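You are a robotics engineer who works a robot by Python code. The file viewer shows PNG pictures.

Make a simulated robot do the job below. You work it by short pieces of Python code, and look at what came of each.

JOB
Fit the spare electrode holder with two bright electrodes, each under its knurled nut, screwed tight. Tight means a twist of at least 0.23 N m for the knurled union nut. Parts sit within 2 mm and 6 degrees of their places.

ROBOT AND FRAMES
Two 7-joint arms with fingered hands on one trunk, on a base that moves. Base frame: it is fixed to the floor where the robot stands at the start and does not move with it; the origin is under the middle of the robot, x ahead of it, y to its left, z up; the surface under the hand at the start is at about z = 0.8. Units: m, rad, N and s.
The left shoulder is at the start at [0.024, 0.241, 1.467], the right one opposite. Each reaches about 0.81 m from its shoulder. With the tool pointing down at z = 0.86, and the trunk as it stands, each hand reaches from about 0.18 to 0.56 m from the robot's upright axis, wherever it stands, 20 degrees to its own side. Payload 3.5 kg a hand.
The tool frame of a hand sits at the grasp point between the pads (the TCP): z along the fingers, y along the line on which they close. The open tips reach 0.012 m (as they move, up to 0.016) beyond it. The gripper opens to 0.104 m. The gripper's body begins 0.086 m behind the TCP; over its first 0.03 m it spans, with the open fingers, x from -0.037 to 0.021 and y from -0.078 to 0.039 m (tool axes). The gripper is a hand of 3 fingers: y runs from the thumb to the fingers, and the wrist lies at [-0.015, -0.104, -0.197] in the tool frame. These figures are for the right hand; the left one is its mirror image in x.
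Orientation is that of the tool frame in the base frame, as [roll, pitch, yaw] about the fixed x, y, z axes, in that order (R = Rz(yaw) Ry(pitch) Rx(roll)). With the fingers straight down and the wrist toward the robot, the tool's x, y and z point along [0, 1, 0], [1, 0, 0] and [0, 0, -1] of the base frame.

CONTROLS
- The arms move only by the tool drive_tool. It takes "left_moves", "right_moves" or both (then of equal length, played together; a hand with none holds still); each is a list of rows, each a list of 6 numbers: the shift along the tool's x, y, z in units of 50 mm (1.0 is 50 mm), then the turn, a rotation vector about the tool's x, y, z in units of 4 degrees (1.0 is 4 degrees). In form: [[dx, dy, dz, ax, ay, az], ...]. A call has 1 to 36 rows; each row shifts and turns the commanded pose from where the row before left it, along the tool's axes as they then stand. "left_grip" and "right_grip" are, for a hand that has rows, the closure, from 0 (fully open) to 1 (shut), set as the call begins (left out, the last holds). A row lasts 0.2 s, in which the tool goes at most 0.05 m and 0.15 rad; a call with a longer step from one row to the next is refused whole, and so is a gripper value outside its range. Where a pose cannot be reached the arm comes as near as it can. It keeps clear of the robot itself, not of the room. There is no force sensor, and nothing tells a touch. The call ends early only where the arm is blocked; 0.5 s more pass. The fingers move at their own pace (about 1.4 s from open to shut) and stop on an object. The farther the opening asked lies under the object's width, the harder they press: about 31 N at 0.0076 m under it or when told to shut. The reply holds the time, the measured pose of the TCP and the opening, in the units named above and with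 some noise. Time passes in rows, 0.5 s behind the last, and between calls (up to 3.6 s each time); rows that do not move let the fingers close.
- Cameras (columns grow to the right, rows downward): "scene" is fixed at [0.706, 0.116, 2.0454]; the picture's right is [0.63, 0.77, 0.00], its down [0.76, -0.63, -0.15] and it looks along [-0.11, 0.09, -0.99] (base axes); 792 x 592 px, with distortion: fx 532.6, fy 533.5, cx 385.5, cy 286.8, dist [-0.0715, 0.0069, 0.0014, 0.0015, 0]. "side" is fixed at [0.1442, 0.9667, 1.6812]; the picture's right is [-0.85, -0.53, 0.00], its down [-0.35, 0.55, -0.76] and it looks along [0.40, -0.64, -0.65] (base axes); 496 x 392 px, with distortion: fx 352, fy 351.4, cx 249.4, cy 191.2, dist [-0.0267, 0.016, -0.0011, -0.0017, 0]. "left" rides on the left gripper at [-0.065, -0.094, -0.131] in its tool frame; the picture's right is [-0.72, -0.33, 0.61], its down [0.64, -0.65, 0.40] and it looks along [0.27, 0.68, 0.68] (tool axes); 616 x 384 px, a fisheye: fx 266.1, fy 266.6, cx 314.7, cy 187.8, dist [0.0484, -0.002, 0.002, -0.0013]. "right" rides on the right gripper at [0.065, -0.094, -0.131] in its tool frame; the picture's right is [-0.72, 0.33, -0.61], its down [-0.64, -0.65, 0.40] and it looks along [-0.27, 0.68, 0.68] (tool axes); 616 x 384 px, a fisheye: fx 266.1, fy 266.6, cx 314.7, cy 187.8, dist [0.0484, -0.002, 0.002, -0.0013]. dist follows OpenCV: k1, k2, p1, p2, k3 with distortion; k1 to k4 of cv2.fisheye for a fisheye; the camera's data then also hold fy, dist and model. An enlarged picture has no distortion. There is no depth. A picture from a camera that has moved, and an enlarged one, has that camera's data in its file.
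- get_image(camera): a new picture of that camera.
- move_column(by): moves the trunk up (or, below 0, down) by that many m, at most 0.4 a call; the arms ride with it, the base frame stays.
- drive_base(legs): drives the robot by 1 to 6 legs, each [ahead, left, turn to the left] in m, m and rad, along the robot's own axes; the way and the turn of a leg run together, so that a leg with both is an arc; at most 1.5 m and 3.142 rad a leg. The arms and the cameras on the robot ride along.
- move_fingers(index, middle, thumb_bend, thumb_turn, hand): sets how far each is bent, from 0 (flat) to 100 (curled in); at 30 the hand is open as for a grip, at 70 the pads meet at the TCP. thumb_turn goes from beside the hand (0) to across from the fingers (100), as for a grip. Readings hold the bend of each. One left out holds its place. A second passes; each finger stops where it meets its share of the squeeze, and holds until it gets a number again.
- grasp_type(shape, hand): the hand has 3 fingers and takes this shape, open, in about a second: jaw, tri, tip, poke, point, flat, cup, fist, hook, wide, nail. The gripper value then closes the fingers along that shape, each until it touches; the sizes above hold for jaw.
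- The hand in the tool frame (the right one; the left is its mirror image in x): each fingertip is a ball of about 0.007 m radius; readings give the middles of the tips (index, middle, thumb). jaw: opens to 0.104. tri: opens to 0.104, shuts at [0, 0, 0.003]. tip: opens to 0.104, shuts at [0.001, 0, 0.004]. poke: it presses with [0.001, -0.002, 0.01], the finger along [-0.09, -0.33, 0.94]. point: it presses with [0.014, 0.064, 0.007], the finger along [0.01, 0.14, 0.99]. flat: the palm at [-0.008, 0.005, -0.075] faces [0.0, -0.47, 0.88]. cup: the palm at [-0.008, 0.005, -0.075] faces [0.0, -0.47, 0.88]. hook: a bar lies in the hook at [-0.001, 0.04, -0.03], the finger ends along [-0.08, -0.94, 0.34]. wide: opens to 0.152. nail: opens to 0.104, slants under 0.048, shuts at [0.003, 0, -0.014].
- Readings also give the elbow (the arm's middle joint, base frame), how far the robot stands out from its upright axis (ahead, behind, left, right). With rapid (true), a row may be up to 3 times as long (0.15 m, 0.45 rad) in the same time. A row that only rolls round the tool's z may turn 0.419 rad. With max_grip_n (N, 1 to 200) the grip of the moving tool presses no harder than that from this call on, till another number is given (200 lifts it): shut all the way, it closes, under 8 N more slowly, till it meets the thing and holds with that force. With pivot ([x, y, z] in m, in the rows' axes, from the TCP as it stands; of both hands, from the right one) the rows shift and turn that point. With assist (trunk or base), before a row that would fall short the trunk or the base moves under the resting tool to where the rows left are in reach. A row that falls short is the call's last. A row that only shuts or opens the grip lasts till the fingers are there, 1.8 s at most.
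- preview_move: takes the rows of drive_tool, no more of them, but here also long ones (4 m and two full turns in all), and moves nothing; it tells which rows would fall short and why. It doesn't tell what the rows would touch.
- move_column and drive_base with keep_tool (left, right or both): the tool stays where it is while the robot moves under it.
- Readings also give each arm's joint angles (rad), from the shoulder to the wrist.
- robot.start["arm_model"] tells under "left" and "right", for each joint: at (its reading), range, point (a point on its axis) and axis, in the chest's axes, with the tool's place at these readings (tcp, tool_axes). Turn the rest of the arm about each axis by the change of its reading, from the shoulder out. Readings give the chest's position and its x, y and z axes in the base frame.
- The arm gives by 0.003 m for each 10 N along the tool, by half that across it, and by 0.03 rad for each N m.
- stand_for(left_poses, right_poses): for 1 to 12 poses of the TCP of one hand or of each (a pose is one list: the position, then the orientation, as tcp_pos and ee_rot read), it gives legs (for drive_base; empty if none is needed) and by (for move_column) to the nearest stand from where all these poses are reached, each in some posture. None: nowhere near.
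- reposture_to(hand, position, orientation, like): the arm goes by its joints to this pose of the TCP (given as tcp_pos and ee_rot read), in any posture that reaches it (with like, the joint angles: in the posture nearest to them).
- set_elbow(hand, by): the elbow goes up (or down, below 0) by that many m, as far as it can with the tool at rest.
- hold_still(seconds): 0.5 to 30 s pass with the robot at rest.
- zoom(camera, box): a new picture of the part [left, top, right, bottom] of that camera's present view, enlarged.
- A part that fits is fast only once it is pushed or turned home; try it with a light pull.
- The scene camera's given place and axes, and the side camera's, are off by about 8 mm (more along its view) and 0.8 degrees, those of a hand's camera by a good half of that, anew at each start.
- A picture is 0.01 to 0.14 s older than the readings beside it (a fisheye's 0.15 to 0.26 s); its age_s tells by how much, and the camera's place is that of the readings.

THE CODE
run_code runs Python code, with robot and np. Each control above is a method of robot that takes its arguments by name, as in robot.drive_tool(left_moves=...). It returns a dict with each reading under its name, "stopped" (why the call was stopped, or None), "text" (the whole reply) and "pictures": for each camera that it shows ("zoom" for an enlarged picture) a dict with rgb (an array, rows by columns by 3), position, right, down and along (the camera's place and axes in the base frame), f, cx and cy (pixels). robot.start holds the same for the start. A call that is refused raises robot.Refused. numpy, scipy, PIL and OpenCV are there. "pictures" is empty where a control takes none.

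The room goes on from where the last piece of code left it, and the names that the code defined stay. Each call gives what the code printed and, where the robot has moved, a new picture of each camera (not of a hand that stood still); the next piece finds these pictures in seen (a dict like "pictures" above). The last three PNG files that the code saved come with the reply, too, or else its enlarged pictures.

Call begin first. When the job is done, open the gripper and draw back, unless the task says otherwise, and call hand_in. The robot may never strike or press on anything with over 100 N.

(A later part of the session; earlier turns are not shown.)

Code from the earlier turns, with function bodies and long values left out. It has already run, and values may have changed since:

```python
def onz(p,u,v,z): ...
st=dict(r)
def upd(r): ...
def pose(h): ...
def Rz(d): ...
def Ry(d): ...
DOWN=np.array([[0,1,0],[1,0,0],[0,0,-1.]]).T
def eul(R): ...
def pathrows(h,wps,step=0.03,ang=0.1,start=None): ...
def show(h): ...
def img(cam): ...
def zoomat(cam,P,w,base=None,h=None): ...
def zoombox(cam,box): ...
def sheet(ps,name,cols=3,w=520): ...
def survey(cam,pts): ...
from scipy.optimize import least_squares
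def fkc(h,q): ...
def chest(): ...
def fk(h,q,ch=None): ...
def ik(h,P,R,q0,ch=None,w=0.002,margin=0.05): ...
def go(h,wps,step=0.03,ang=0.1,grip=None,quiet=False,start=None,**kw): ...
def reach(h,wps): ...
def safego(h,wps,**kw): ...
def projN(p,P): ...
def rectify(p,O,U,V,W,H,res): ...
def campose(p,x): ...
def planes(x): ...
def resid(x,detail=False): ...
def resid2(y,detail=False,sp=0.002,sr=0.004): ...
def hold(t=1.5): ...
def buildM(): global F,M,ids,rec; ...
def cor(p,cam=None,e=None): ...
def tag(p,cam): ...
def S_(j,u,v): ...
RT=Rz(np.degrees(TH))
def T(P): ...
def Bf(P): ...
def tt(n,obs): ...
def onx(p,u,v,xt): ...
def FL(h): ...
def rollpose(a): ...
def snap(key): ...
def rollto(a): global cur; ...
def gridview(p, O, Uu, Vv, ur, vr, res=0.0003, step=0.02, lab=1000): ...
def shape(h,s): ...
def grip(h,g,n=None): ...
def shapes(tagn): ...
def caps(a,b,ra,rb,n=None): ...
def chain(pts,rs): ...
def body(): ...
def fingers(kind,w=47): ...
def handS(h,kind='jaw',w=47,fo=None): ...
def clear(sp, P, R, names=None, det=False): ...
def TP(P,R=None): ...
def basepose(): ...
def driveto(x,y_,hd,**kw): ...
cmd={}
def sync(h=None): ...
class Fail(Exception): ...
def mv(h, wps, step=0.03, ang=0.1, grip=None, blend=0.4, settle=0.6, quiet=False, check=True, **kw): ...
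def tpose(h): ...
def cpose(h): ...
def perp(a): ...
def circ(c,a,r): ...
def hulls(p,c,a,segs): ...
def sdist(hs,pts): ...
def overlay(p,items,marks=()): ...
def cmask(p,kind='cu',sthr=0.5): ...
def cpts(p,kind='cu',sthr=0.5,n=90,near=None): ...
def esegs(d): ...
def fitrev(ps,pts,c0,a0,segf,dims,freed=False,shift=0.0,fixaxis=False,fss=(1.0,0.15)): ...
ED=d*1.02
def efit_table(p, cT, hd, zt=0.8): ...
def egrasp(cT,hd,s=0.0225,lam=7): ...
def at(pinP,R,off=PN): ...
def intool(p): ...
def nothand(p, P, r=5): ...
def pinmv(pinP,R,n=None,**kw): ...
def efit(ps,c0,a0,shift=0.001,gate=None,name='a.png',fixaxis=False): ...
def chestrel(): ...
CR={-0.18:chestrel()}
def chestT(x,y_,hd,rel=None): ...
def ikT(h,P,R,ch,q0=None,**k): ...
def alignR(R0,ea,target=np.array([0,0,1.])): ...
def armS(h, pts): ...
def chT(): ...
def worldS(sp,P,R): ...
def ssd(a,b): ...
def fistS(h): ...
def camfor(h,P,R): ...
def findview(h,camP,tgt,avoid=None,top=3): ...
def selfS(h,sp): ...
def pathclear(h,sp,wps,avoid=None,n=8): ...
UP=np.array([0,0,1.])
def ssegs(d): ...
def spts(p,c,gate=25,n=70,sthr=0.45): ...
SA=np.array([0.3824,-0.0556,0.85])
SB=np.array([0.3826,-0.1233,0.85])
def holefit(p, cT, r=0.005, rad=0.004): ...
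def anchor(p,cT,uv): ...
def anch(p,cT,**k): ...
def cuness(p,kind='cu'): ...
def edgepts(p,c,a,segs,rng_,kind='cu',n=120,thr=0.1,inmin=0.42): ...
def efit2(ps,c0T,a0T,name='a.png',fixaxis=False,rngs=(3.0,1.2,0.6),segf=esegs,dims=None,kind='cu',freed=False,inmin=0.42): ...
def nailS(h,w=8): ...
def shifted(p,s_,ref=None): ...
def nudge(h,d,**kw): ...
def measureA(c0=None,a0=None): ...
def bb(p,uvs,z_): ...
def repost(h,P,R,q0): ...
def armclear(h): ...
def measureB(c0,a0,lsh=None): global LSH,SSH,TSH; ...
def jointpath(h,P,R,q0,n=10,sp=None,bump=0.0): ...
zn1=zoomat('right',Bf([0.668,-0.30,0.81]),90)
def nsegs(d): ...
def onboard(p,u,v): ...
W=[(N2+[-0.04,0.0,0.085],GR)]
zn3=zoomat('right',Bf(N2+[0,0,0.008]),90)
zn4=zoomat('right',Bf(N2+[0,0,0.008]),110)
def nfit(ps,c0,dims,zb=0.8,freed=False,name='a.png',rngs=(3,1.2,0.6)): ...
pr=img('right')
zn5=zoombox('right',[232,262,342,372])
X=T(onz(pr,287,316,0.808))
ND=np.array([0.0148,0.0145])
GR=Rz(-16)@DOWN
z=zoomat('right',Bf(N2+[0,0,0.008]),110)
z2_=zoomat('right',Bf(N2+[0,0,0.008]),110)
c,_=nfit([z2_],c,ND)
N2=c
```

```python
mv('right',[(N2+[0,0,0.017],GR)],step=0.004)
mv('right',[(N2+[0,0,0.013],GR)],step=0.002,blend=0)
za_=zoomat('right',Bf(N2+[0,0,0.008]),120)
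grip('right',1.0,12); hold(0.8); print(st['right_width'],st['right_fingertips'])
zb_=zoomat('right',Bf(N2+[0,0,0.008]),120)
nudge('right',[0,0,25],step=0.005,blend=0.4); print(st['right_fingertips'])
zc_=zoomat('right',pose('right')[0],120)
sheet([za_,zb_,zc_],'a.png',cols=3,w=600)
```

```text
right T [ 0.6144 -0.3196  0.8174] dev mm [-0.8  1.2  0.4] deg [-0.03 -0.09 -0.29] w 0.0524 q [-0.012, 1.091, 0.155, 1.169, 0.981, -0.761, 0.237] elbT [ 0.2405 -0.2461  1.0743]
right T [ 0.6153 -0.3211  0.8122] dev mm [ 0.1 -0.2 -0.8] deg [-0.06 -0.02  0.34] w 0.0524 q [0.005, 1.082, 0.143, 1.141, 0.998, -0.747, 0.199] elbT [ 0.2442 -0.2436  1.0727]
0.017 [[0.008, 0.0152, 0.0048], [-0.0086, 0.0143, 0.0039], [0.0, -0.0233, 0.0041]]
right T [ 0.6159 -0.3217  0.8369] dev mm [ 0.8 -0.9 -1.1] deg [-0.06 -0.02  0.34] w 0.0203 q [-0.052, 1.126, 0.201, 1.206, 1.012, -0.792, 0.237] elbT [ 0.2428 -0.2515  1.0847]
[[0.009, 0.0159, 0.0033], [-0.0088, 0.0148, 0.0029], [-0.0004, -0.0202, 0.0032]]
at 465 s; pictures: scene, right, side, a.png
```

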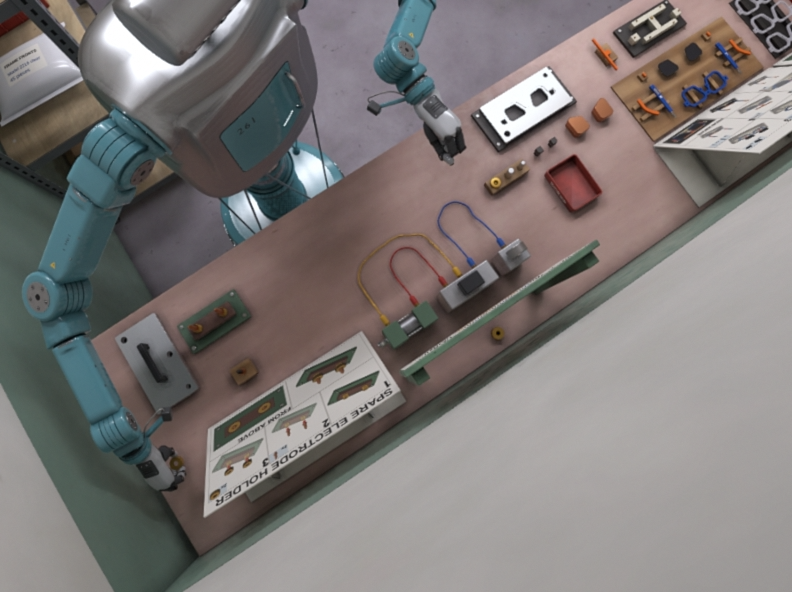

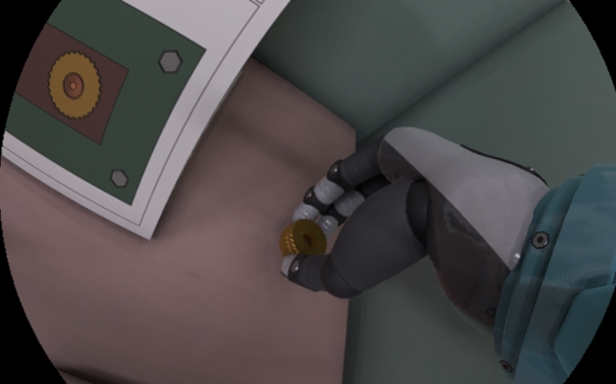

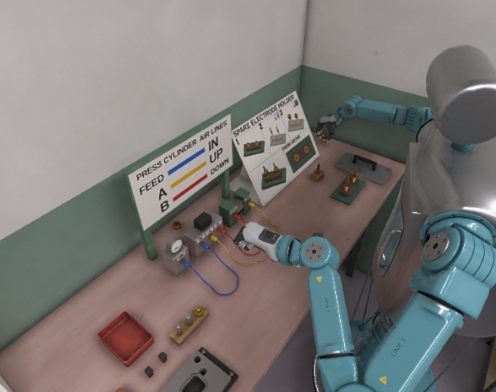

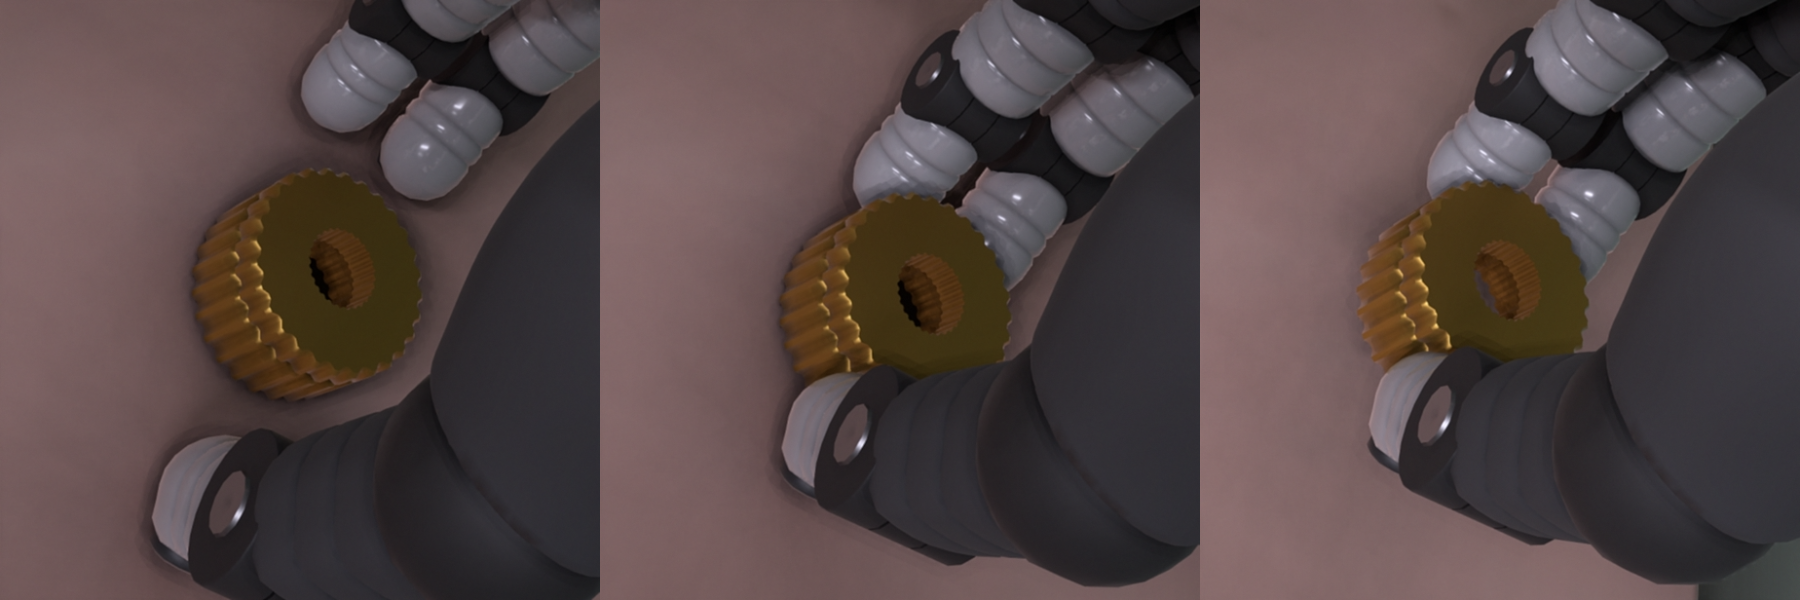

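```python
W=[([0.60,-0.315,0.89],GR),([0.53,-0.25,0.94],Rz(-10)@DOWN)]
print(pathclear('right',handS('right','jaw',25),W,n=4)); mv('right',W,step=0.015); print(armclear('right'))
CR[-0.1]=(np.array([0.0098,0.001,1.3684]),Ry(np.degrees(0.0342)))
for lv in(-0.1,-0.18):
  for b in [(-0.08,0.24,0),(-0.1,0.22,-10),(-0.05,0.24,0)]:
    ch=chestT(*b,rel=CR[lv])
    for S_,nm in((SB,'B'),(SA,'A')):
        o=[]
        for psi in(60,0,-60):
            q,e,pts=ikT('right',S_+[0,0,0.005],Rz(psi)@DOWN,ch,q0=[0.3,0.6,-0.3,1.7,0.4+psi/100,-1.2,0.4-psi/60]); o.append((round(e,3),np.round(q[3:],1)))
        print(lv,b,nm,o)
```

```text
[39, 42, 44, 45, 58, 52, 58, 73]
right T [ 0.5319 -0.25    0.9396] dev mm [ 1.9  0.  -0.4] deg [0.32 0.15 0.12] w 0.0183 q [-0.581, 0.977, 0.894, 1.908, 0.962, -1.19, 0.365] elbT [ 0.1521 -0.2692  1.0854]
({}, array([ 0.1509, -0.2695,  1.0852]))
-0.1 (-0.08, 0.24, 0) B [(0.0, array([ 0.9,  1.3, -1.2, -1.5])), (0.0, array([ 1.4,  0.5, -0.8,  0.2])), (0.0, array([ 1.4, -0.2, -1.4,  1.4]))]
-0.1 (-0.08, 0.24, 0) A [(0.0, array([ 1.1,  1.2, -1.1, -1.3])), (0.0, array([ 1.5,  0.3, -0.9,  0.4])), (0.0, array([ 1.4, -0.3, -1.4,  1.5]))]
-0.1 (-0.1, 0.22, -10) B [(0.005, array([ 0.2,  1.1, -1.1, -1.7])), (0.0, array([ 1.2,  0.5, -0.8,  0.1])), (0.0, array([ 1. , -0.3, -1.3,  1.4]))]
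-0.1 (-0.1, 0.22, -10) A [(0.0, array([ 0.6,  1.1, -1.1, -1.4])), (0.0, array([ 1.2,  0.3, -0.8,  0.3])), (0.0, array([ 1. , -0.4, -1.3,  1.5]))]
-0.1 (-0.05, 0.24, 0) B [(0.0, array([ 1.1,  1.3, -1.2, -1.4])), (0.0, array([ 1.5,  0.5, -0.8,  0.3])), (0.0, array([ 1.5, -0.2, -1.4,  1.4]))]
-0.1 (-0.05, 0.24, 0) A [(0.0, array([ 1.2,  1.2, -1.1, -1.2])), (0.0, array([ 1.6,  0.3, -0.9,  0.4])), (0.0, array([ 1.5, -0.3, -1.5,  1.5]))]
-0.18 (-0.08, 0.24, 0) B [(0.0, array([ 1.3,  1.3, -1.3, -1.2])), (0.0, array([ 1.8,  0.5, -1. ,  0.3])), (0.0, array([ 1.7, -0.1, -1.6,  1.3]))]
-0.18 (-0.08, 0.24, 0) A [(0.0, array([ 1.5,  1.2, -1.2, -1. ])), (0.0, array([ 1.8,  0.3, -1.1,  0.4])), (0.0, array([ 1.7, -0.2, -1.7,  1.4]))]
-0.18 (-0.1, 0.22, -10) B [(0.0, array([ 1. ,  1.2, -1.3, -1.3])), (0.0, array([ 1.5,  0.5, -1.1,  0.2])), (0.0, array([ 1.4, -0.2, -1.6,  1.3]))]
-0.18 (-0.1, 0.22, -10) A [(0.0, array([ 1.2,  1.1, -1.3, -1.1])), (0.0, array([ 1.6,  0.3, -1.1,  0.3])), (0.0, array([ 1.4, -0.3, -1.6,  1.3]))]
-0.18 (-0.05, 0.24, 0) B [(0.0, array([ 1.4,  1.3, -1.3, -1.1])), (0.0, array([ 1.9,  0.5, -1. ,  0.4])), (0.0, array([ 1.8, -0.1, -1.7,  1.4]))]
-0.18 (-0.05, 0.24, 0) A [(0.0, array([ 1.6,  1.2, -1.2, -0.9])), (0.0, array([ 2. ,  0.3, -1.1,  0.5])), (0.0, array([ 1.8, -0.2, -1.8,  1.4]))]
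at 468 s; pictures: scene, right, side
```

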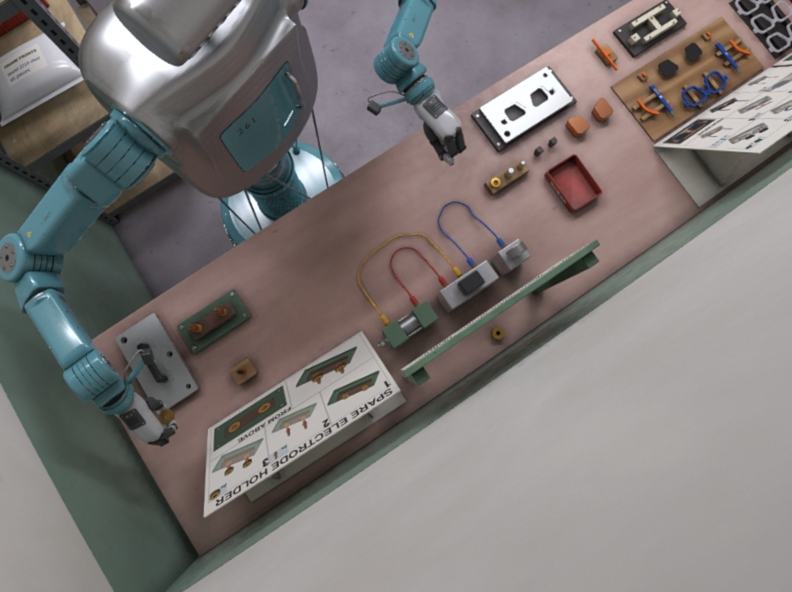

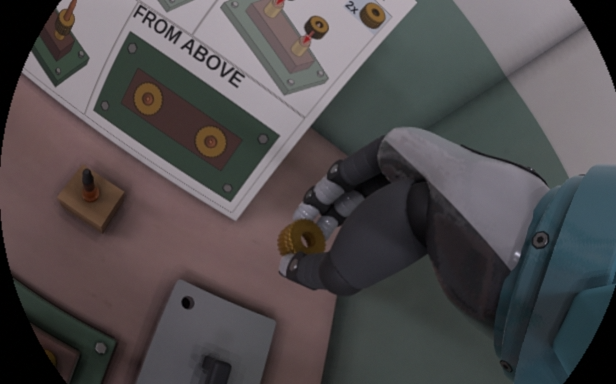

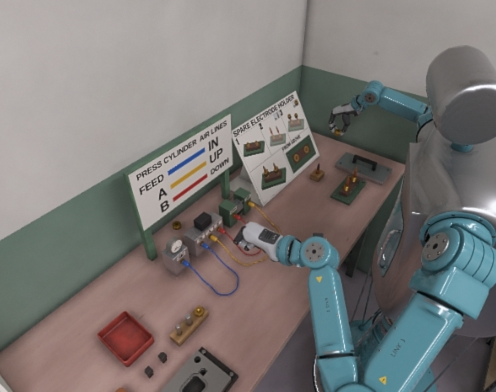

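```python
print(st['right_width'],st['right_fingertips'])
zd_=zoomat('right',pose('right')[0],120); zs_=zoomat('side',pose('right')[0],36)
sheet([zc_,zd_,zs_],'a.png',cols=3,w=600)
```

```text
0.0183 [[0.009, 0.0159, 0.0033], [-0.0088, 0.0138, 0.0027], [0.0011, -0.0212, 0.0026]]
at 468 s; pictures: a.png
```

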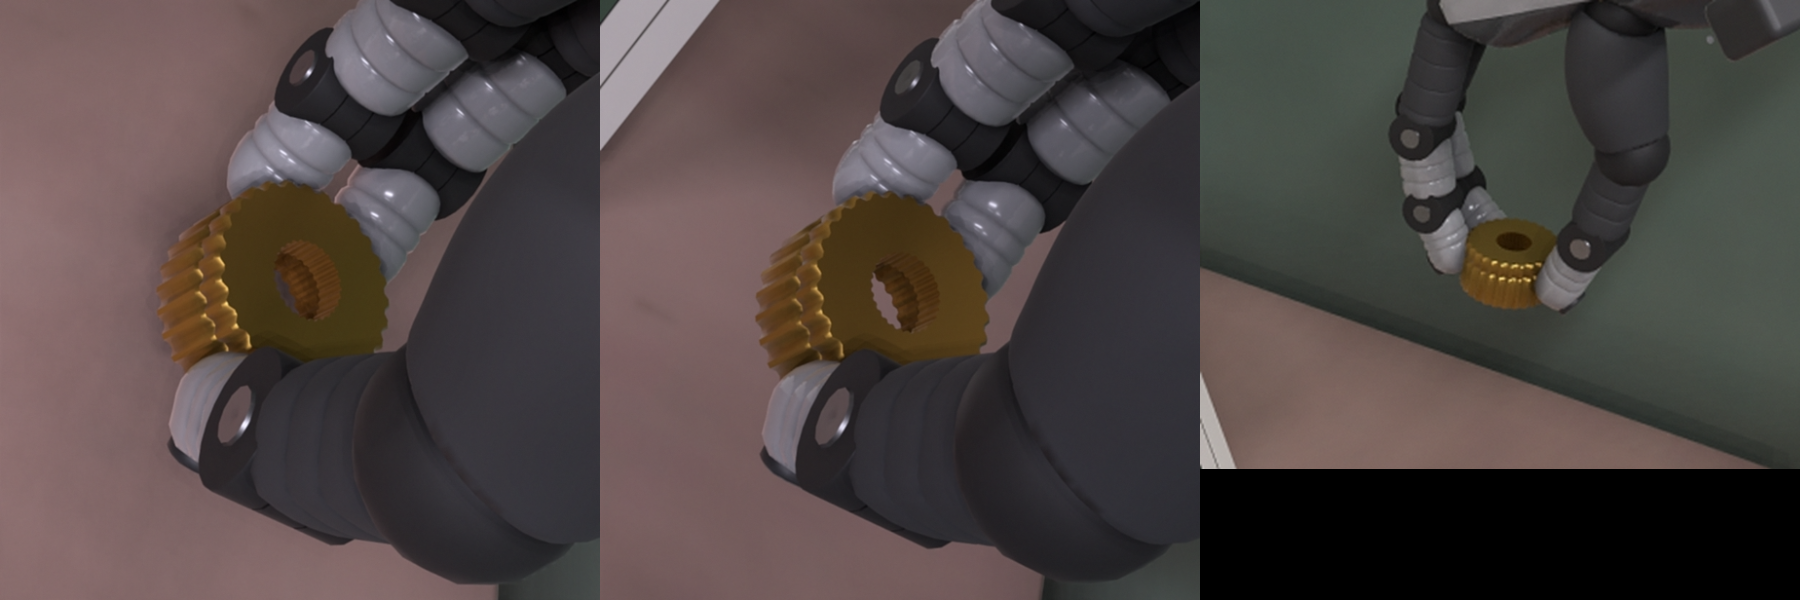

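```python
mv('right',[([0.49,-0.21,0.94],Rz(0)@DOWN)],step=0.015)
driveto(-0.07,0.245,18,keep_tool='right'); driveto(-0.07,0.245,0,keep_tool='right'); sync()
mv('right',[([0.42,-0.15,0.94],Rz(25)@DOWN)],step=0.015)
r=upd(robot.move_column(by=0.10,keep_tool='right')); hold(0.6); sync(); print(st['chest position'],armclear('right'),tpose('left')[0])
GR=Rz(55)@DOWN
mv('right',[(SB+[0,0,0.075],GR)],step=0.012,ang=0.08); print(armclear('right'),st['right_fingertips'])
zd_=zoomat('right',Bf(SB+[0,0,0.06]),130); zs_=zoomat('side',Bf(SB+[0,0,0.045]),44)
```

```text
right T [ 0.4874 -0.2094  0.9395] dev mm [-2.6  0.6 -0.5] deg [0.11 0.03 0.03] w 0.0206 q [-0.667, 0.85, 0.97, 2.11, 1.019, -1.215, 0.234] elbT [ 0.1134 -0.2602  1.0722]
base [-0.0683  0.248  17.8418] [] [0.503, 0.24, 0.537, 0.641]
base [-0.0714  0.2421 -0.149 ] [] [0.611, 0.24, 0.538, 0.561]
right T [ 0.4207 -0.1524  0.9393] dev mm [ 0.7 -2.4 -0.7] deg [-0.01  0.03  0.24] w 0.0195 q [-0.73, 1.899, 0.44, 1.799, 1.752, -0.454, -0.08] elbT [ 0.0913 -0.2797  1.2602]
[-0.031, 0.246, 1.3115] ({}, array([ 0.1465, -0.2402,  1.3471])) [0.4164 0.4231 1.1225]
Traceback (most recent call last):
  File "code100", line 7, in <module>
    mv('right',[(SB+[0,0,0.075],GR)],step=0.012,ang=0.08); print(armclear('right'),st['right_fingertips'])
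    ~~^^^^^^^^^^^^^^^^^^^^^^^^^^^^^^^^^^^^^^^^^^^^^^^^^^^
  File "code30", line 18, in mv
    if not t.startswith('every row'): raise Fail(t.split('\n')[0])
                                      ^^^^^^^^^^^^^^^^^^^^^^^^^^^^
Fail: right hand would fall short: row 1, 2, 3, 4, 5, 6, 7 (row 1: joint 1, 5 at its end (1 is at the shoulder); short by 0.004 m and 0.035 rad; another posture of the arm reaches the last pose; with assist the robot looks for a place from which the rows are in reach)
at 488 s; pictures: scene, right, left, side
```

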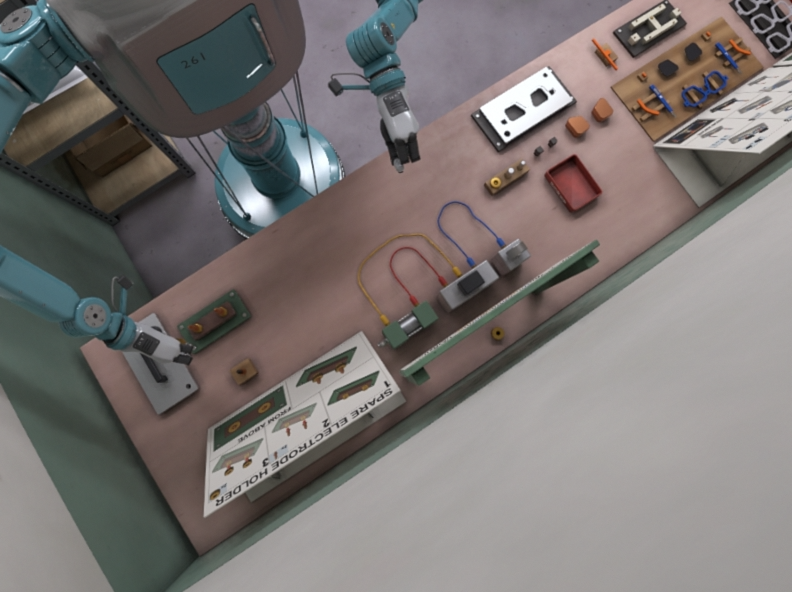

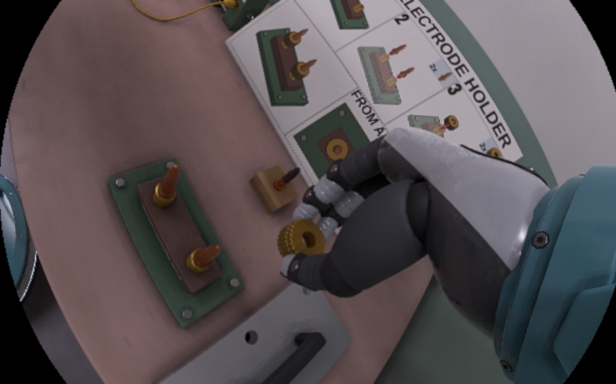

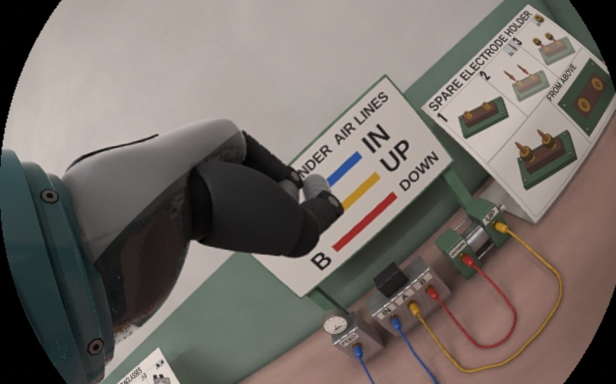

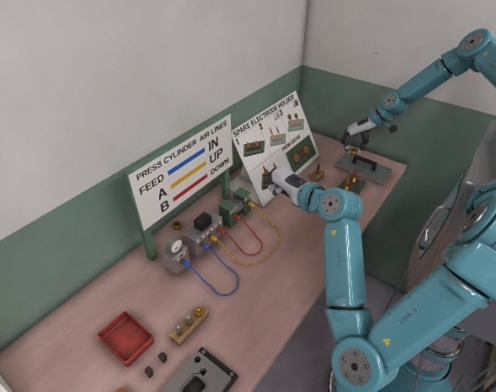

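```python
print(st['right_joint angles'])
for i in range(3):
    r=upd(robot.set_elbow(hand='right',by=-0.10)); hold(0.4); print([l for l in r['text'].split('\n') if l.split(':')[0] not in r],st['right_joint angles'],T(st['right_elbow']),tpose('right')[0])
    if st['right_elbow'][2]<1.1: break
sync('right')
```

```text
[-1.161, 2.176, 0.372, 1.56, 2.878, -0.089, -1.079]
Traceback (most recent call last):
  File "code101", line 4, in <module>
    r=upd(robot.set_elbow(hand='right',by=-0.10)); hold(0.4); print([l for l in r['text'].split('\n') if l.split(':')[0] not in r],st['right_joint angles'],T(st['right_elbow']),tpose('right')[0])
                                                   ~~~~^^^^^
  File "code19", line 3, in hold
    return upd(robot.hold_still(seconds=t))
               ~~~~~~~~~~~~~~~~^^^^^^^^^^^
Refused: 0.4 is not a number from 0.5 to 30
at 489 s; pictures: scene, side
```

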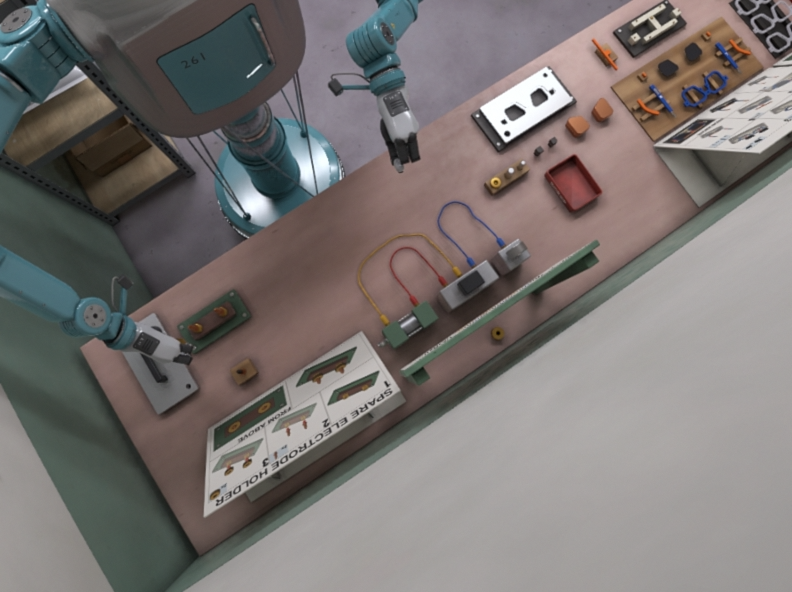

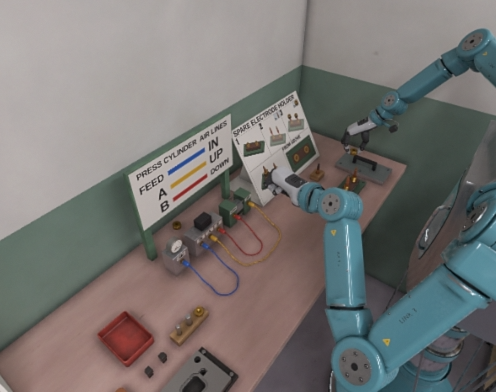

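```python
print([l for l in r['text'].split('\n') if l.split(':')[0] not in r]); hold(0.5); sync('right')
qa=np.array(st['right_joint angles']); P,R=tpose('right'); print(qa,P)
P2=P+[0.02,0.04,0.06]
qb,e,pts=ikT('right',P2,R,chT(),q0=[0.5,0.6,-0.3,1.6,0.8,-1.2,-0.2]); print(qb,e,pts[3])
for s_ in np.linspace(0,1,9):
    p,Rr,pts,_=fk('right',qa+(qb-qa)*s_,chT()); print(p,Rr[:,2],round(clear(handS('right','jaw',25),p,Rr),3),round(clear(armS('right',pts),np.zeros(3),np.eye(3)),3))
```

```text
[]
[-1.161  2.176  0.372  1.56   2.878 -0.089 -1.079] [ 0.42   -0.1522  0.941 ]
[ 0.4821  0.7508 -0.1676  1.6538  0.9721 -1.307  -0.2418] 7.131382265509616e-06 [ 0.0859 -0.2003  1.1179]
[ 0.4188 -0.151   0.9413] [ 0.0005  0.     -1.    ] 0.044 0.095
[ 0.4054 -0.2     0.9847] [ 0.0375  0.0119 -0.9993] 0.087 0.066
[ 0.3805 -0.234   1.0066] [ 0.0471  0.0277 -0.9986] 0.05 0.046
[ 0.3559 -0.2506  1.0087] [ 0.0377  0.0476 -0.9982] 0.03 0.032
[ 0.3411 -0.2496  0.9972] [ 0.0176  0.0674 -0.9976] 0.027 0.029
[ 0.3423 -0.2322  0.9811] [-0.0052  0.0793 -0.9969] 0.042 0.044
[ 0.3615 -0.2012  0.9705] [-0.022   0.0748 -0.997 ] 0.073 0.068
[ 0.3961 -0.1601  0.9747] [-0.0233  0.0482 -0.9986] 0.071 0.097
[ 0.44   -0.1122  1.001 ] [-0.0005 -0.0003 -1.    ] 0.098 0.135
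at 489 s; pictures: scene, side
```

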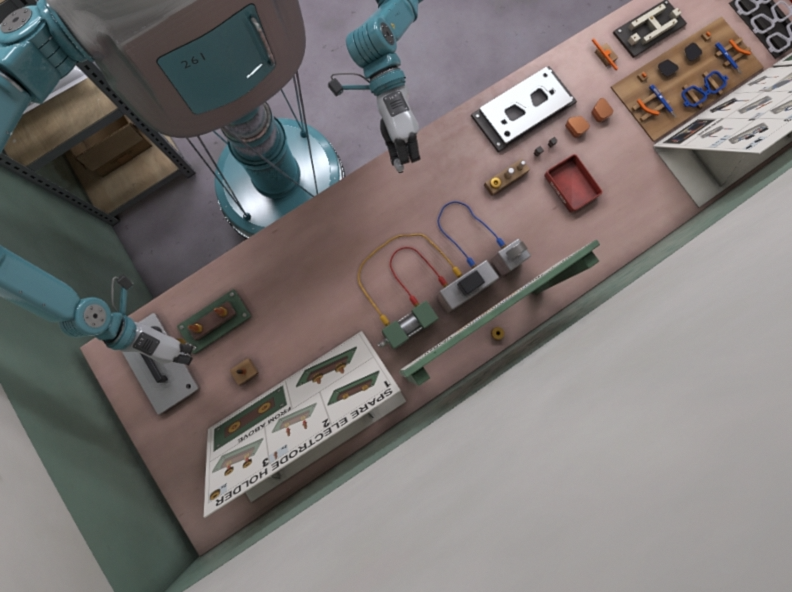

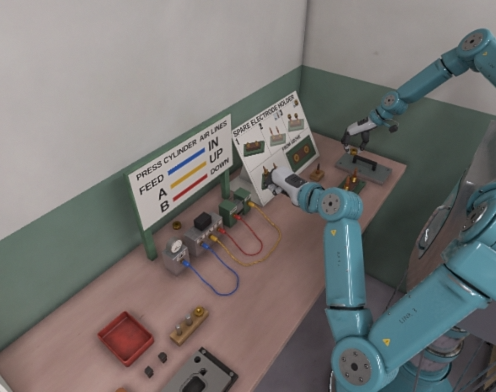

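```python
driveto(-0.07,0.445,0); sync()
P,R=tpose('right'); print(P)
repost_q=[0.48,0.7,-0.2,1.65,0.97,-1.3,-0.24]
P2=P+[0.0,0.03,0.05]
qa=np.array(st['right_joint angles']); qb,e,pts=ikT('right',P2,R,chT(),q0=repost_q)
cl=[]
for s_ in np.linspace(0,1,9):
    p,Rr,pts,_=fk('right',qa+(qb-qa)*s_,chT()); cl.append(round(clear(handS('right','jaw',25),p,Rr),3))
print(cl)
try:
    upd(robot.reposture_to(hand='right',position=[float(v) for v in Bf(P2)],orientation=eul(RT@R),like=[float(v) for v in qb])); hold(0.8); sync('right')
except robot.Refused as e: print(e)
print(tpose('right')[0],st['right_joint angles'],T(st['right_elbow']),st['right_width'])
```

```text
base [-0.0704  0.4419 -0.2636] [] [0.548, 0.24, 0.474, 0.553]
[0.4221 0.0508 0.94  ]
[np.float64(0.092), np.float64(0.084), np.float64(0.094), np.float64(0.096), np.float64(0.087), np.float64(0.075), np.float64(0.076), np.float64(0.097), np.float64(0.143)]
[0.4218 0.0813 0.9902] [0.38, 0.794, -0.126, 1.716, 1.004, -1.271, -0.239] [ 0.0669 -0.0089  1.1151] 0.0193
at 497 s; pictures: scene, right, left, side
```

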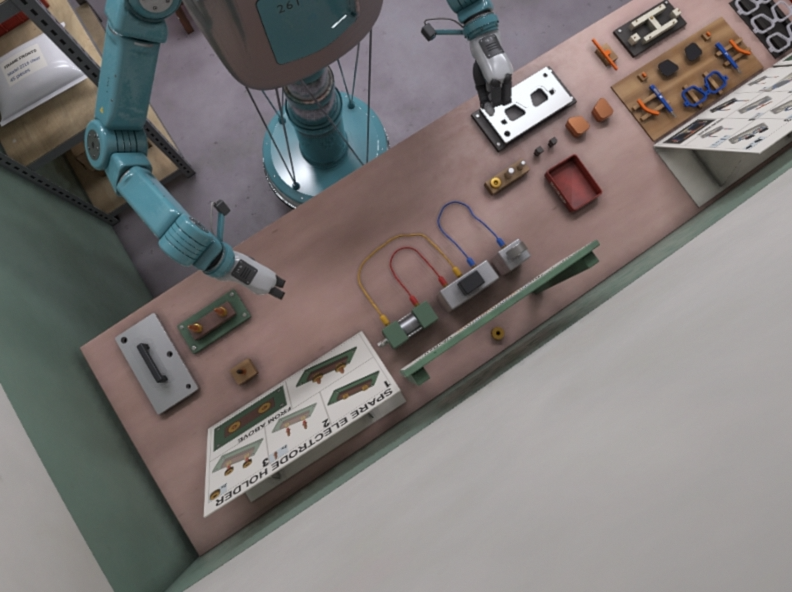

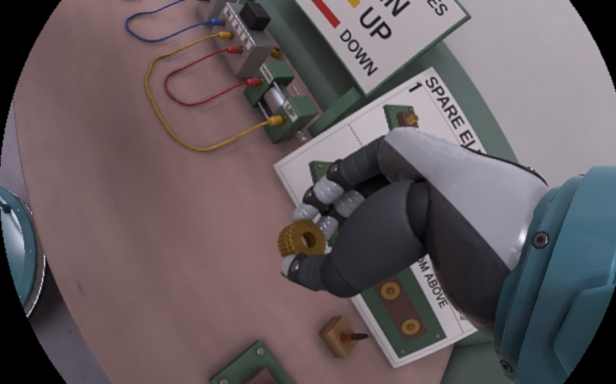

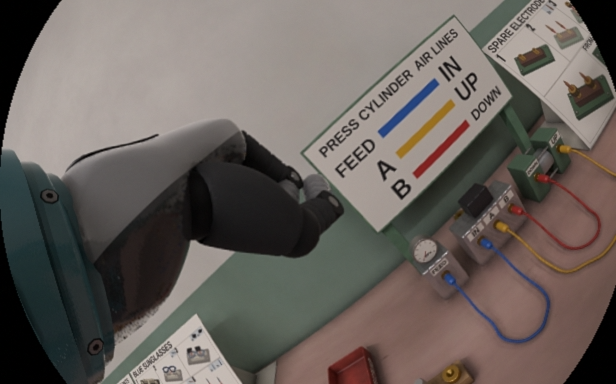

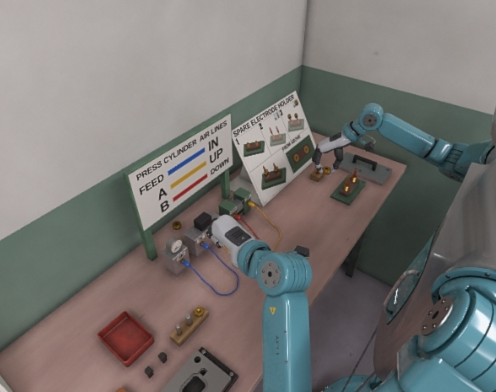

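```python
driveto(-0.07,0.245,0); sync()
GR=Rz(50)@DOWN
mv('right',[(SB+[0,0,0.075],GR)],step=0.012,ang=0.08); print(armclear('right'),st['right_fingertips'])
av=selfS('right',handS('right','jaw',30))
VL=findview('left',[0.21,0.14,0.94],SB,av,top=5)
```

```text
base [-0.0705  0.2444 -0.0917] [] [0.548, 0.24, 0.474, 0.524]
right T [ 0.3814 -0.1225  0.9253] dev mm [-1.2  0.8  0.3] deg [ 0.08 -0.22 -0.18] w 0.0193 q [0.278, 0.822, -0.129, 1.545, 1.311, -1.227, -0.859] elbT [ 0.0465 -0.2096  1.1127]
({}, array([ 0.0457, -0.2102,  1.1128])) [[0.009, 0.0159, 0.0033], [-0.0094, 0.0139, 0.003], [0.0006, -0.0202, 0.0024]]
0.088 (-40, 0, -30) [0.3615 0.0951 0.8758] [ 0.28 -0.07 -0.92  1.39 -0.33 -0.46  0.51] [432.  96.]
0.079 (-30, 15, -30) [0.3577 0.1058 0.8617] [ 0.13 -0.14 -0.73  1.37 -0.36 -0.35  0.61] [470. 107.]
0.079 (-40, 15, -30) [0.3495 0.0807 0.8617] [ 0.28 -0.07 -0.89  1.3  -0.08 -0.32  0.5 ] [426. 123.]
0.088 (-50, 0, -30) [0.3514 0.0694 0.8758] [ 0.41 -0.03 -1.05  1.33 -0.06 -0.39  0.37] [396. 124.]
0.065 (-30, 30, -30) [0.3468 0.087  0.853 ] [ 0.15 -0.14 -0.72  1.26 -0.07 -0.2   0.58] [459. 144.]
at 502 s; pictures: scene, right, left, side
```

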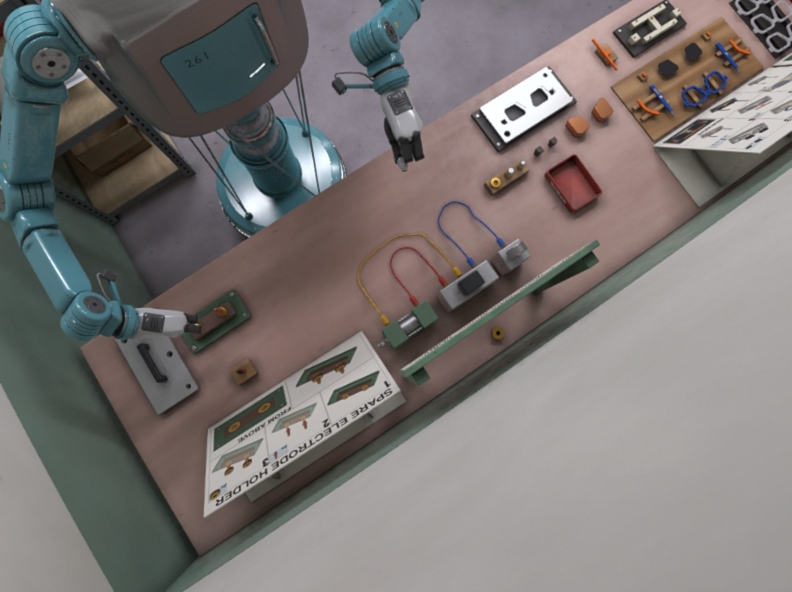

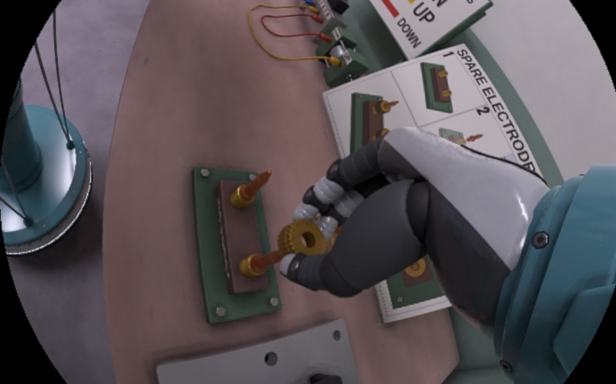

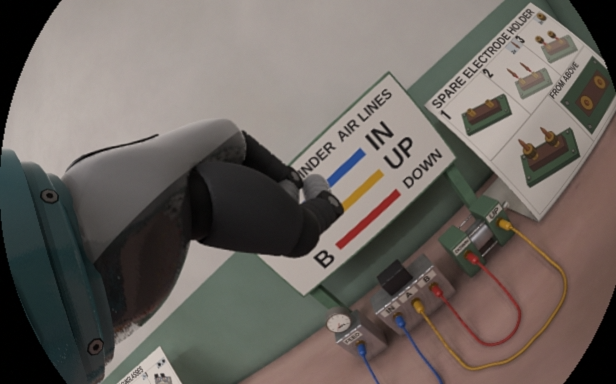

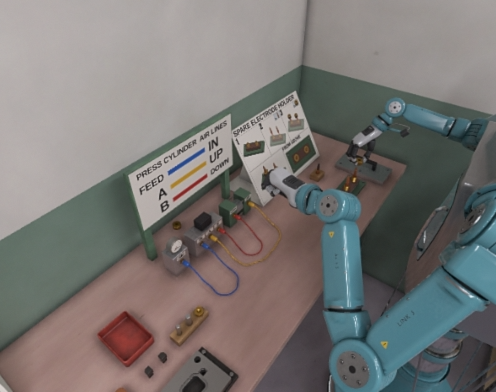

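```python
tgt=([0.355,0.105,0.862],Rz(-38)@Ry(-35)@DOWN)
print(pathclear('left',fistS('left'),[([0.38,0.25,0.97],Rz(-25)@Ry(-35)@DOWN),tgt],av,n=4))
mv('left',[([0.38,0.25,0.97],Rz(-25)@Ry(-35)@DOWN),tgt]); print(armclear('left'))
def anchE(p,Ss,segs=None,rngs=(3,1.2,0.6)):
    segs=segs or esegs(ED)[2:]; q=dict(p); tot=np.zeros(3)
    for rg in rngs:
        dist=np.linalg.norm(Bf(Ss[0])-q['position']); k=q['f']/dist
        pts=[edgepts(q,Bf(S_),UP,segs,max(2,rg*1e-3*k),'cu',n=90) for S_ in Ss]
        b1,b2=perp(Bf(Ss[0])-q['position'])
        def f(x): return np.concatenate([(sdist(hulls(q,Bf(S_)-x[0]*b1-x[1]*b2,UP,segs),P)-0.5)/k*1000 for S_,P in zip(Ss,pts) if len(P)])
        jac=lambda x:np.array([(f(x+np.eye(2)[i]*2e-5)-f(x))/2e-5 for i in range(2)]).T
        x=least_squares(f,np.zeros(2),jac=jac,loss='cauchy',f_scale=rg/4,x_scale=1e-3).x
        q['position']=q['position']+x[0]*b1+x[1]*b2; tot+=x[0]*b1+x[1]*b2
    q['shift']=tot; return q
def nutfit(ps,c0,a0,S_,name='a.png',fixaxis=False,rngs=(2.5,1.0,0.6),show=(SA,SB)):
    c,a=Bf(c0),Bf(a0)
    for rg in rngs:
        pts=[edgepts(p,c,a,nsegs(ND),max(2,rg*1e-3*p['f']/np.linalg.norm(c-p['position'])),'br',n=90,inmin=0.33,thr=0.13) for p in ps]
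        use=[i for i,P in enumerate(pts) if len(P)>3]
        c,a,_,sh,e=fitrev([ps[i] for i in use],[pts[i] for i in use],c,a,nsegs,ND,fixaxis=fixaxis,fss=(rg/4,))
    if name: sheet([overlay(p,[(c,a,nsegs(ND))]+[(Bf(s_),UP,esegs(ED)[2:]) for s_ in show],P) for p,P in zip(ps,pts)],name,cols=len(ps),w=616)
    c,a=T(c),T(a); print('nut bottom mm',np.round((c-S_)*1000,2),'top',np.round((c+a*ND[1]-S_)*1000,2),'tilt',np.round(np.degrees(a[:2]),2),round(e,2))
    return c,a
NC=np.array([0,-0.002,0.0125]); NA=np.array([0,0,-1.])
P,R=cpose('right')
wl=anchE(zoomat('left',Bf(SB+[0,0.02,0.04]),100),[SB]); wr=anchE(zoomat('right',Bf(SB+[0,0.015,0.045]),150),[SA]); ws=shifted(zoomat('side',Bf(SB+[0,0,0.05]),40),SSH)
print(T(wl['shift'])*1000,T(wr['shift'])*1000)
cN,aN=nutfit([wl,wr,ws],P+R@NC,R@NA,SB); print((cN-P)@R,aN@R)
```

```text
[285, 257, 219, 181, 154, 127, 100, 73]
left T [0.3564 0.1056 0.862 ] dev mm [1.4 0.6 0. ] deg [ 0.06 -0.1   0.33] w 0.0001 q [0.204, -0.051, -0.899, 1.36, -0.667, -0.325, 0.792] elbT [0.0325 0.4541 1.0163]
({}, array([0.0323, 0.4513, 1.015 ]))
[ 1.185   0.8685 -0.2576] [0.8844 1.7081 1.286 ]
nut bottom mm [-3.17  0.61 64.11] top [-3.27  0.88 78.6 ] tilt [-0.39  1.07] 0.14
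[ 0.0022 -0.0015  0.011 ] [ 0.0165  0.0113 -0.9998]
at 506 s; pictures: scene, left, side, a.png
```

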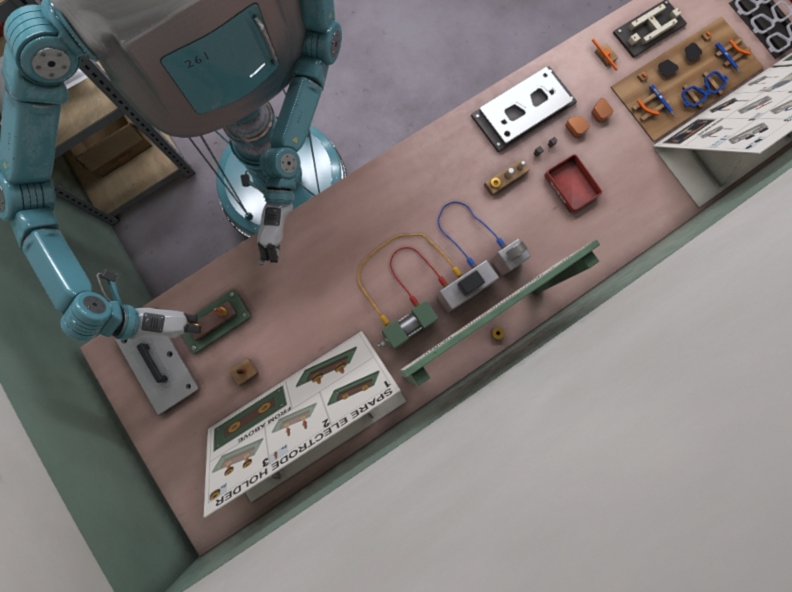

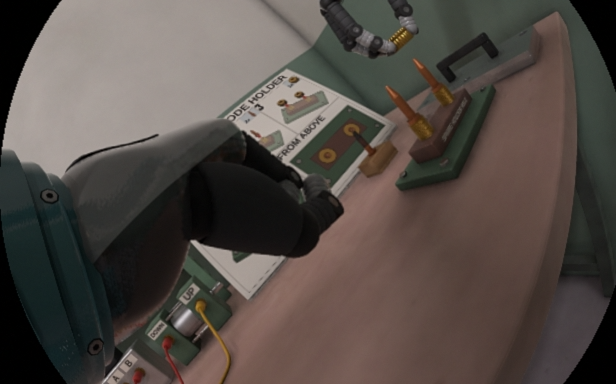

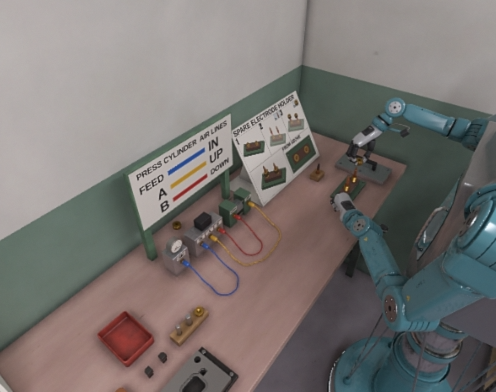

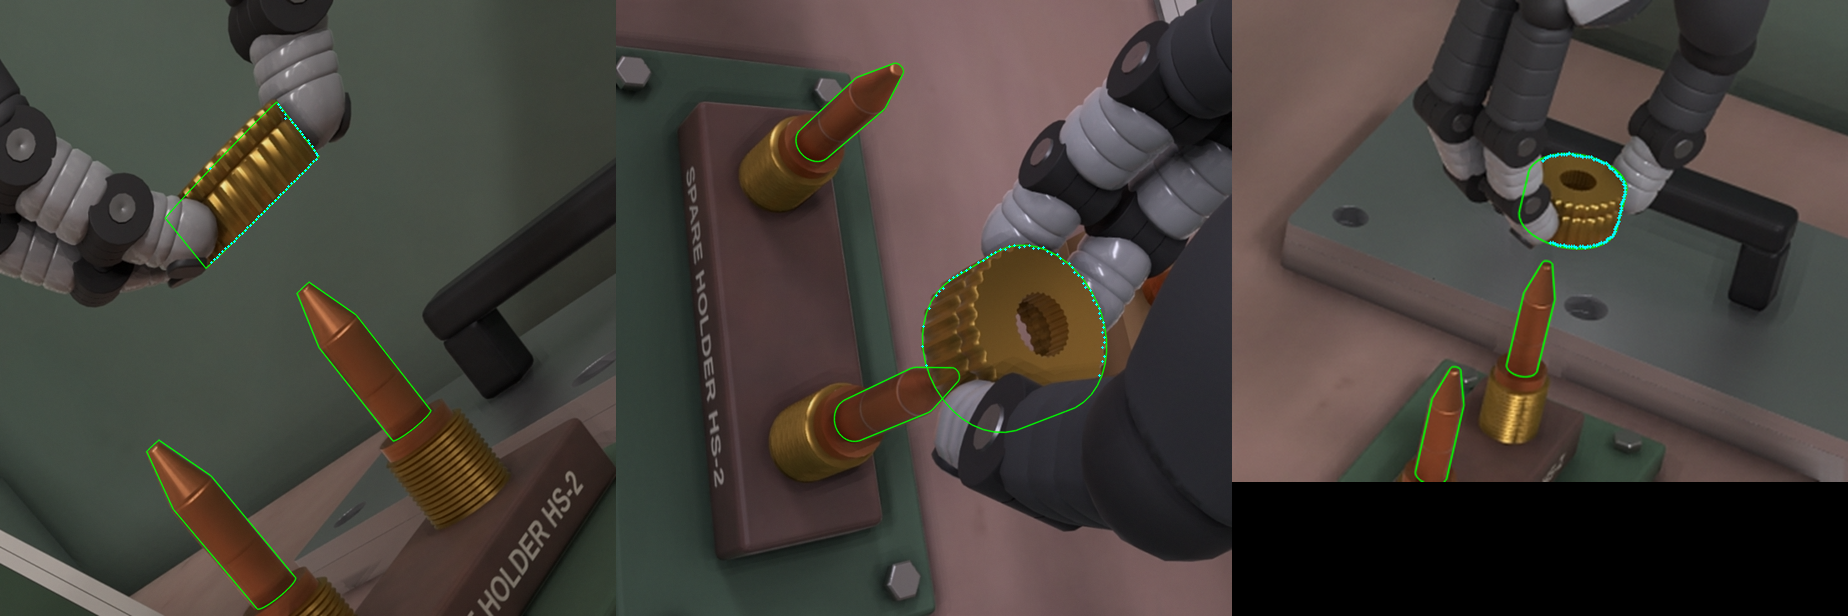

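```python
r=hold(0.6)
print(st.keys())
for h in ('left','right'):
    P,R=tpose(h); print(h,np.round(P,4),np.round(eul(R),3) if callable(eul) else None)
print(cpose('right'))
print(SA,SB,cN,aN,ND)
```

```text
dict_keys(['stopped', 'text', 'time_s', 'left_tcp_pos', 'left_ee_rot', 'left_width', 'left_shape', 'left_bend', 'left_fingertips', 'left_joint angles', 'left_elbow', 'right_tcp_pos', 'right_ee_rot', 'right_width', 'right_shape', 'right_bend', 'right_fingertips', 'right_joint angles', 'right_elbow', 'trunk travel left (down, up)', 'robot x, y, heading', 'stands out', 'chest position', 'chest axes', 'pictures', "right joints allow a turn about the tool's z of", 'right hand out of reach, approached as far as the arm can', "left joints allow a turn about the tool's z of"])
left [0.3564 0.1057 0.8619] [ 2.533 -0.003  0.913]
right [ 0.3814 -0.1225  0.9253] [3.138 0.002 2.44 ]
(array([ 0.3821, -0.123 ,  0.9251]), array([[-0.7653,  0.6437,  0.0015],
       [ 0.6437,  0.7653,  0.0006],
       [-0.0008,  0.0014, -1.    ]]))
[ 0.3824 -0.0556  0.85  ] [ 0.3826 -0.1233  0.85  ] [ 0.3794 -0.1227  0.9141] [-0.0069  0.0187  0.9998] [0.0148 0.0145]
at 507 s; pictures: scene, side
```

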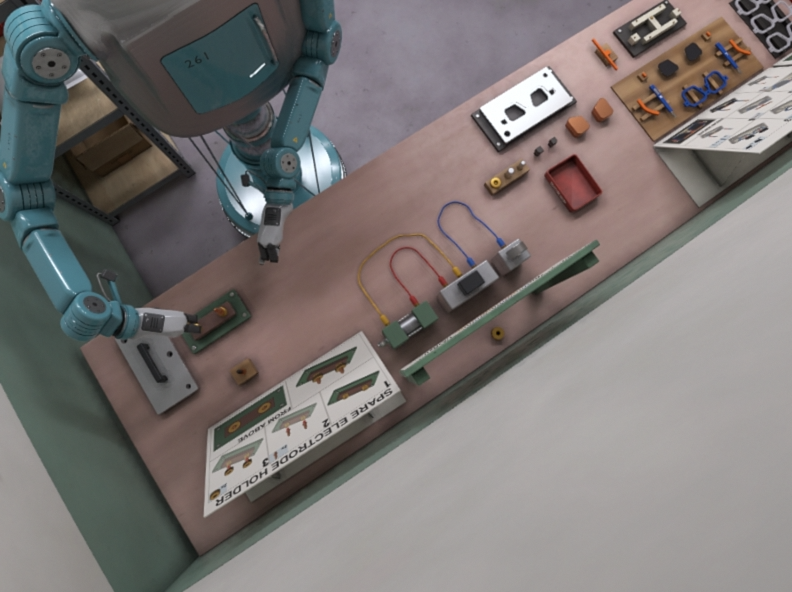

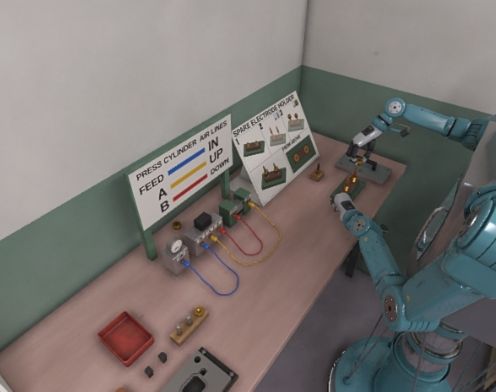

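```python
def views(S=None,other=None,zo=0.04):
    S=SB if S is None else S
    other=SA if other is None else other
    wl=anchE(zoomat('left',Bf(S+[0,0.02,zo]),100),[S])
    wr=anchE(zoomat('right',Bf(S+[0,0.015,zo+0.005]),150),[other])
    ws=shifted(zoomat('side',Bf(S+[0,0,zo+0.01]),40),SSH)
    return [wl,wr,ws]
nudge('right',[3.0,-0.6,-12])
V=views()
cN,aN=nutfit(V,cN+np.array([3,-0.6,-12])*1e-3,aN,SB)
print([np.round(T(v['shift'])*1000,1) for v in V[:2]])
print(ED, esegs(ED))
```

```text
right T [ 0.3842 -0.125   0.9132] dev mm [-1.  -1.5  0.1] deg [ 0.04 -0.05 -0.16] w 0.0191 q [0.288, 0.803, -0.143, 1.497, 1.306, -1.211, -0.895] elbT [ 0.0487 -0.2079  1.1097]
nut bottom mm [ 0.19 -1.37 51.99] top [-0.14 -0.51 66.46] tilt [-1.3  3.4] 0.14
[array([ 1.2,  0.9, -0.1]), array([-0.1,  0.4,  0.2])]
[0.0167 0.0047 0.0077 0.0041 0.0048 0.0325 0.0453 0.0016] [[(np.float64(-0.016731557593142116), np.float64(0.003940074052842687)), (np.float64(-0.015231557593142117), np.float64(0.004740074052842687)), (0, np.float64(0.004740074052842687))], [(0, np.float64(0.0077029697725048175)), (np.float64(0.0041336776948938305), np.float64(0.0077029697725048175))], [(np.float64(0.0041336776948938305), np.float64(0.004800806781008478)), (np.float64(0.03250329585054013), np.float64(0.004800806781008478)), (np.float64(0.04528490914311175), np.float64(0.0015849641214630615))]]
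at 509 s; pictures: scene, right, side, a.png
```

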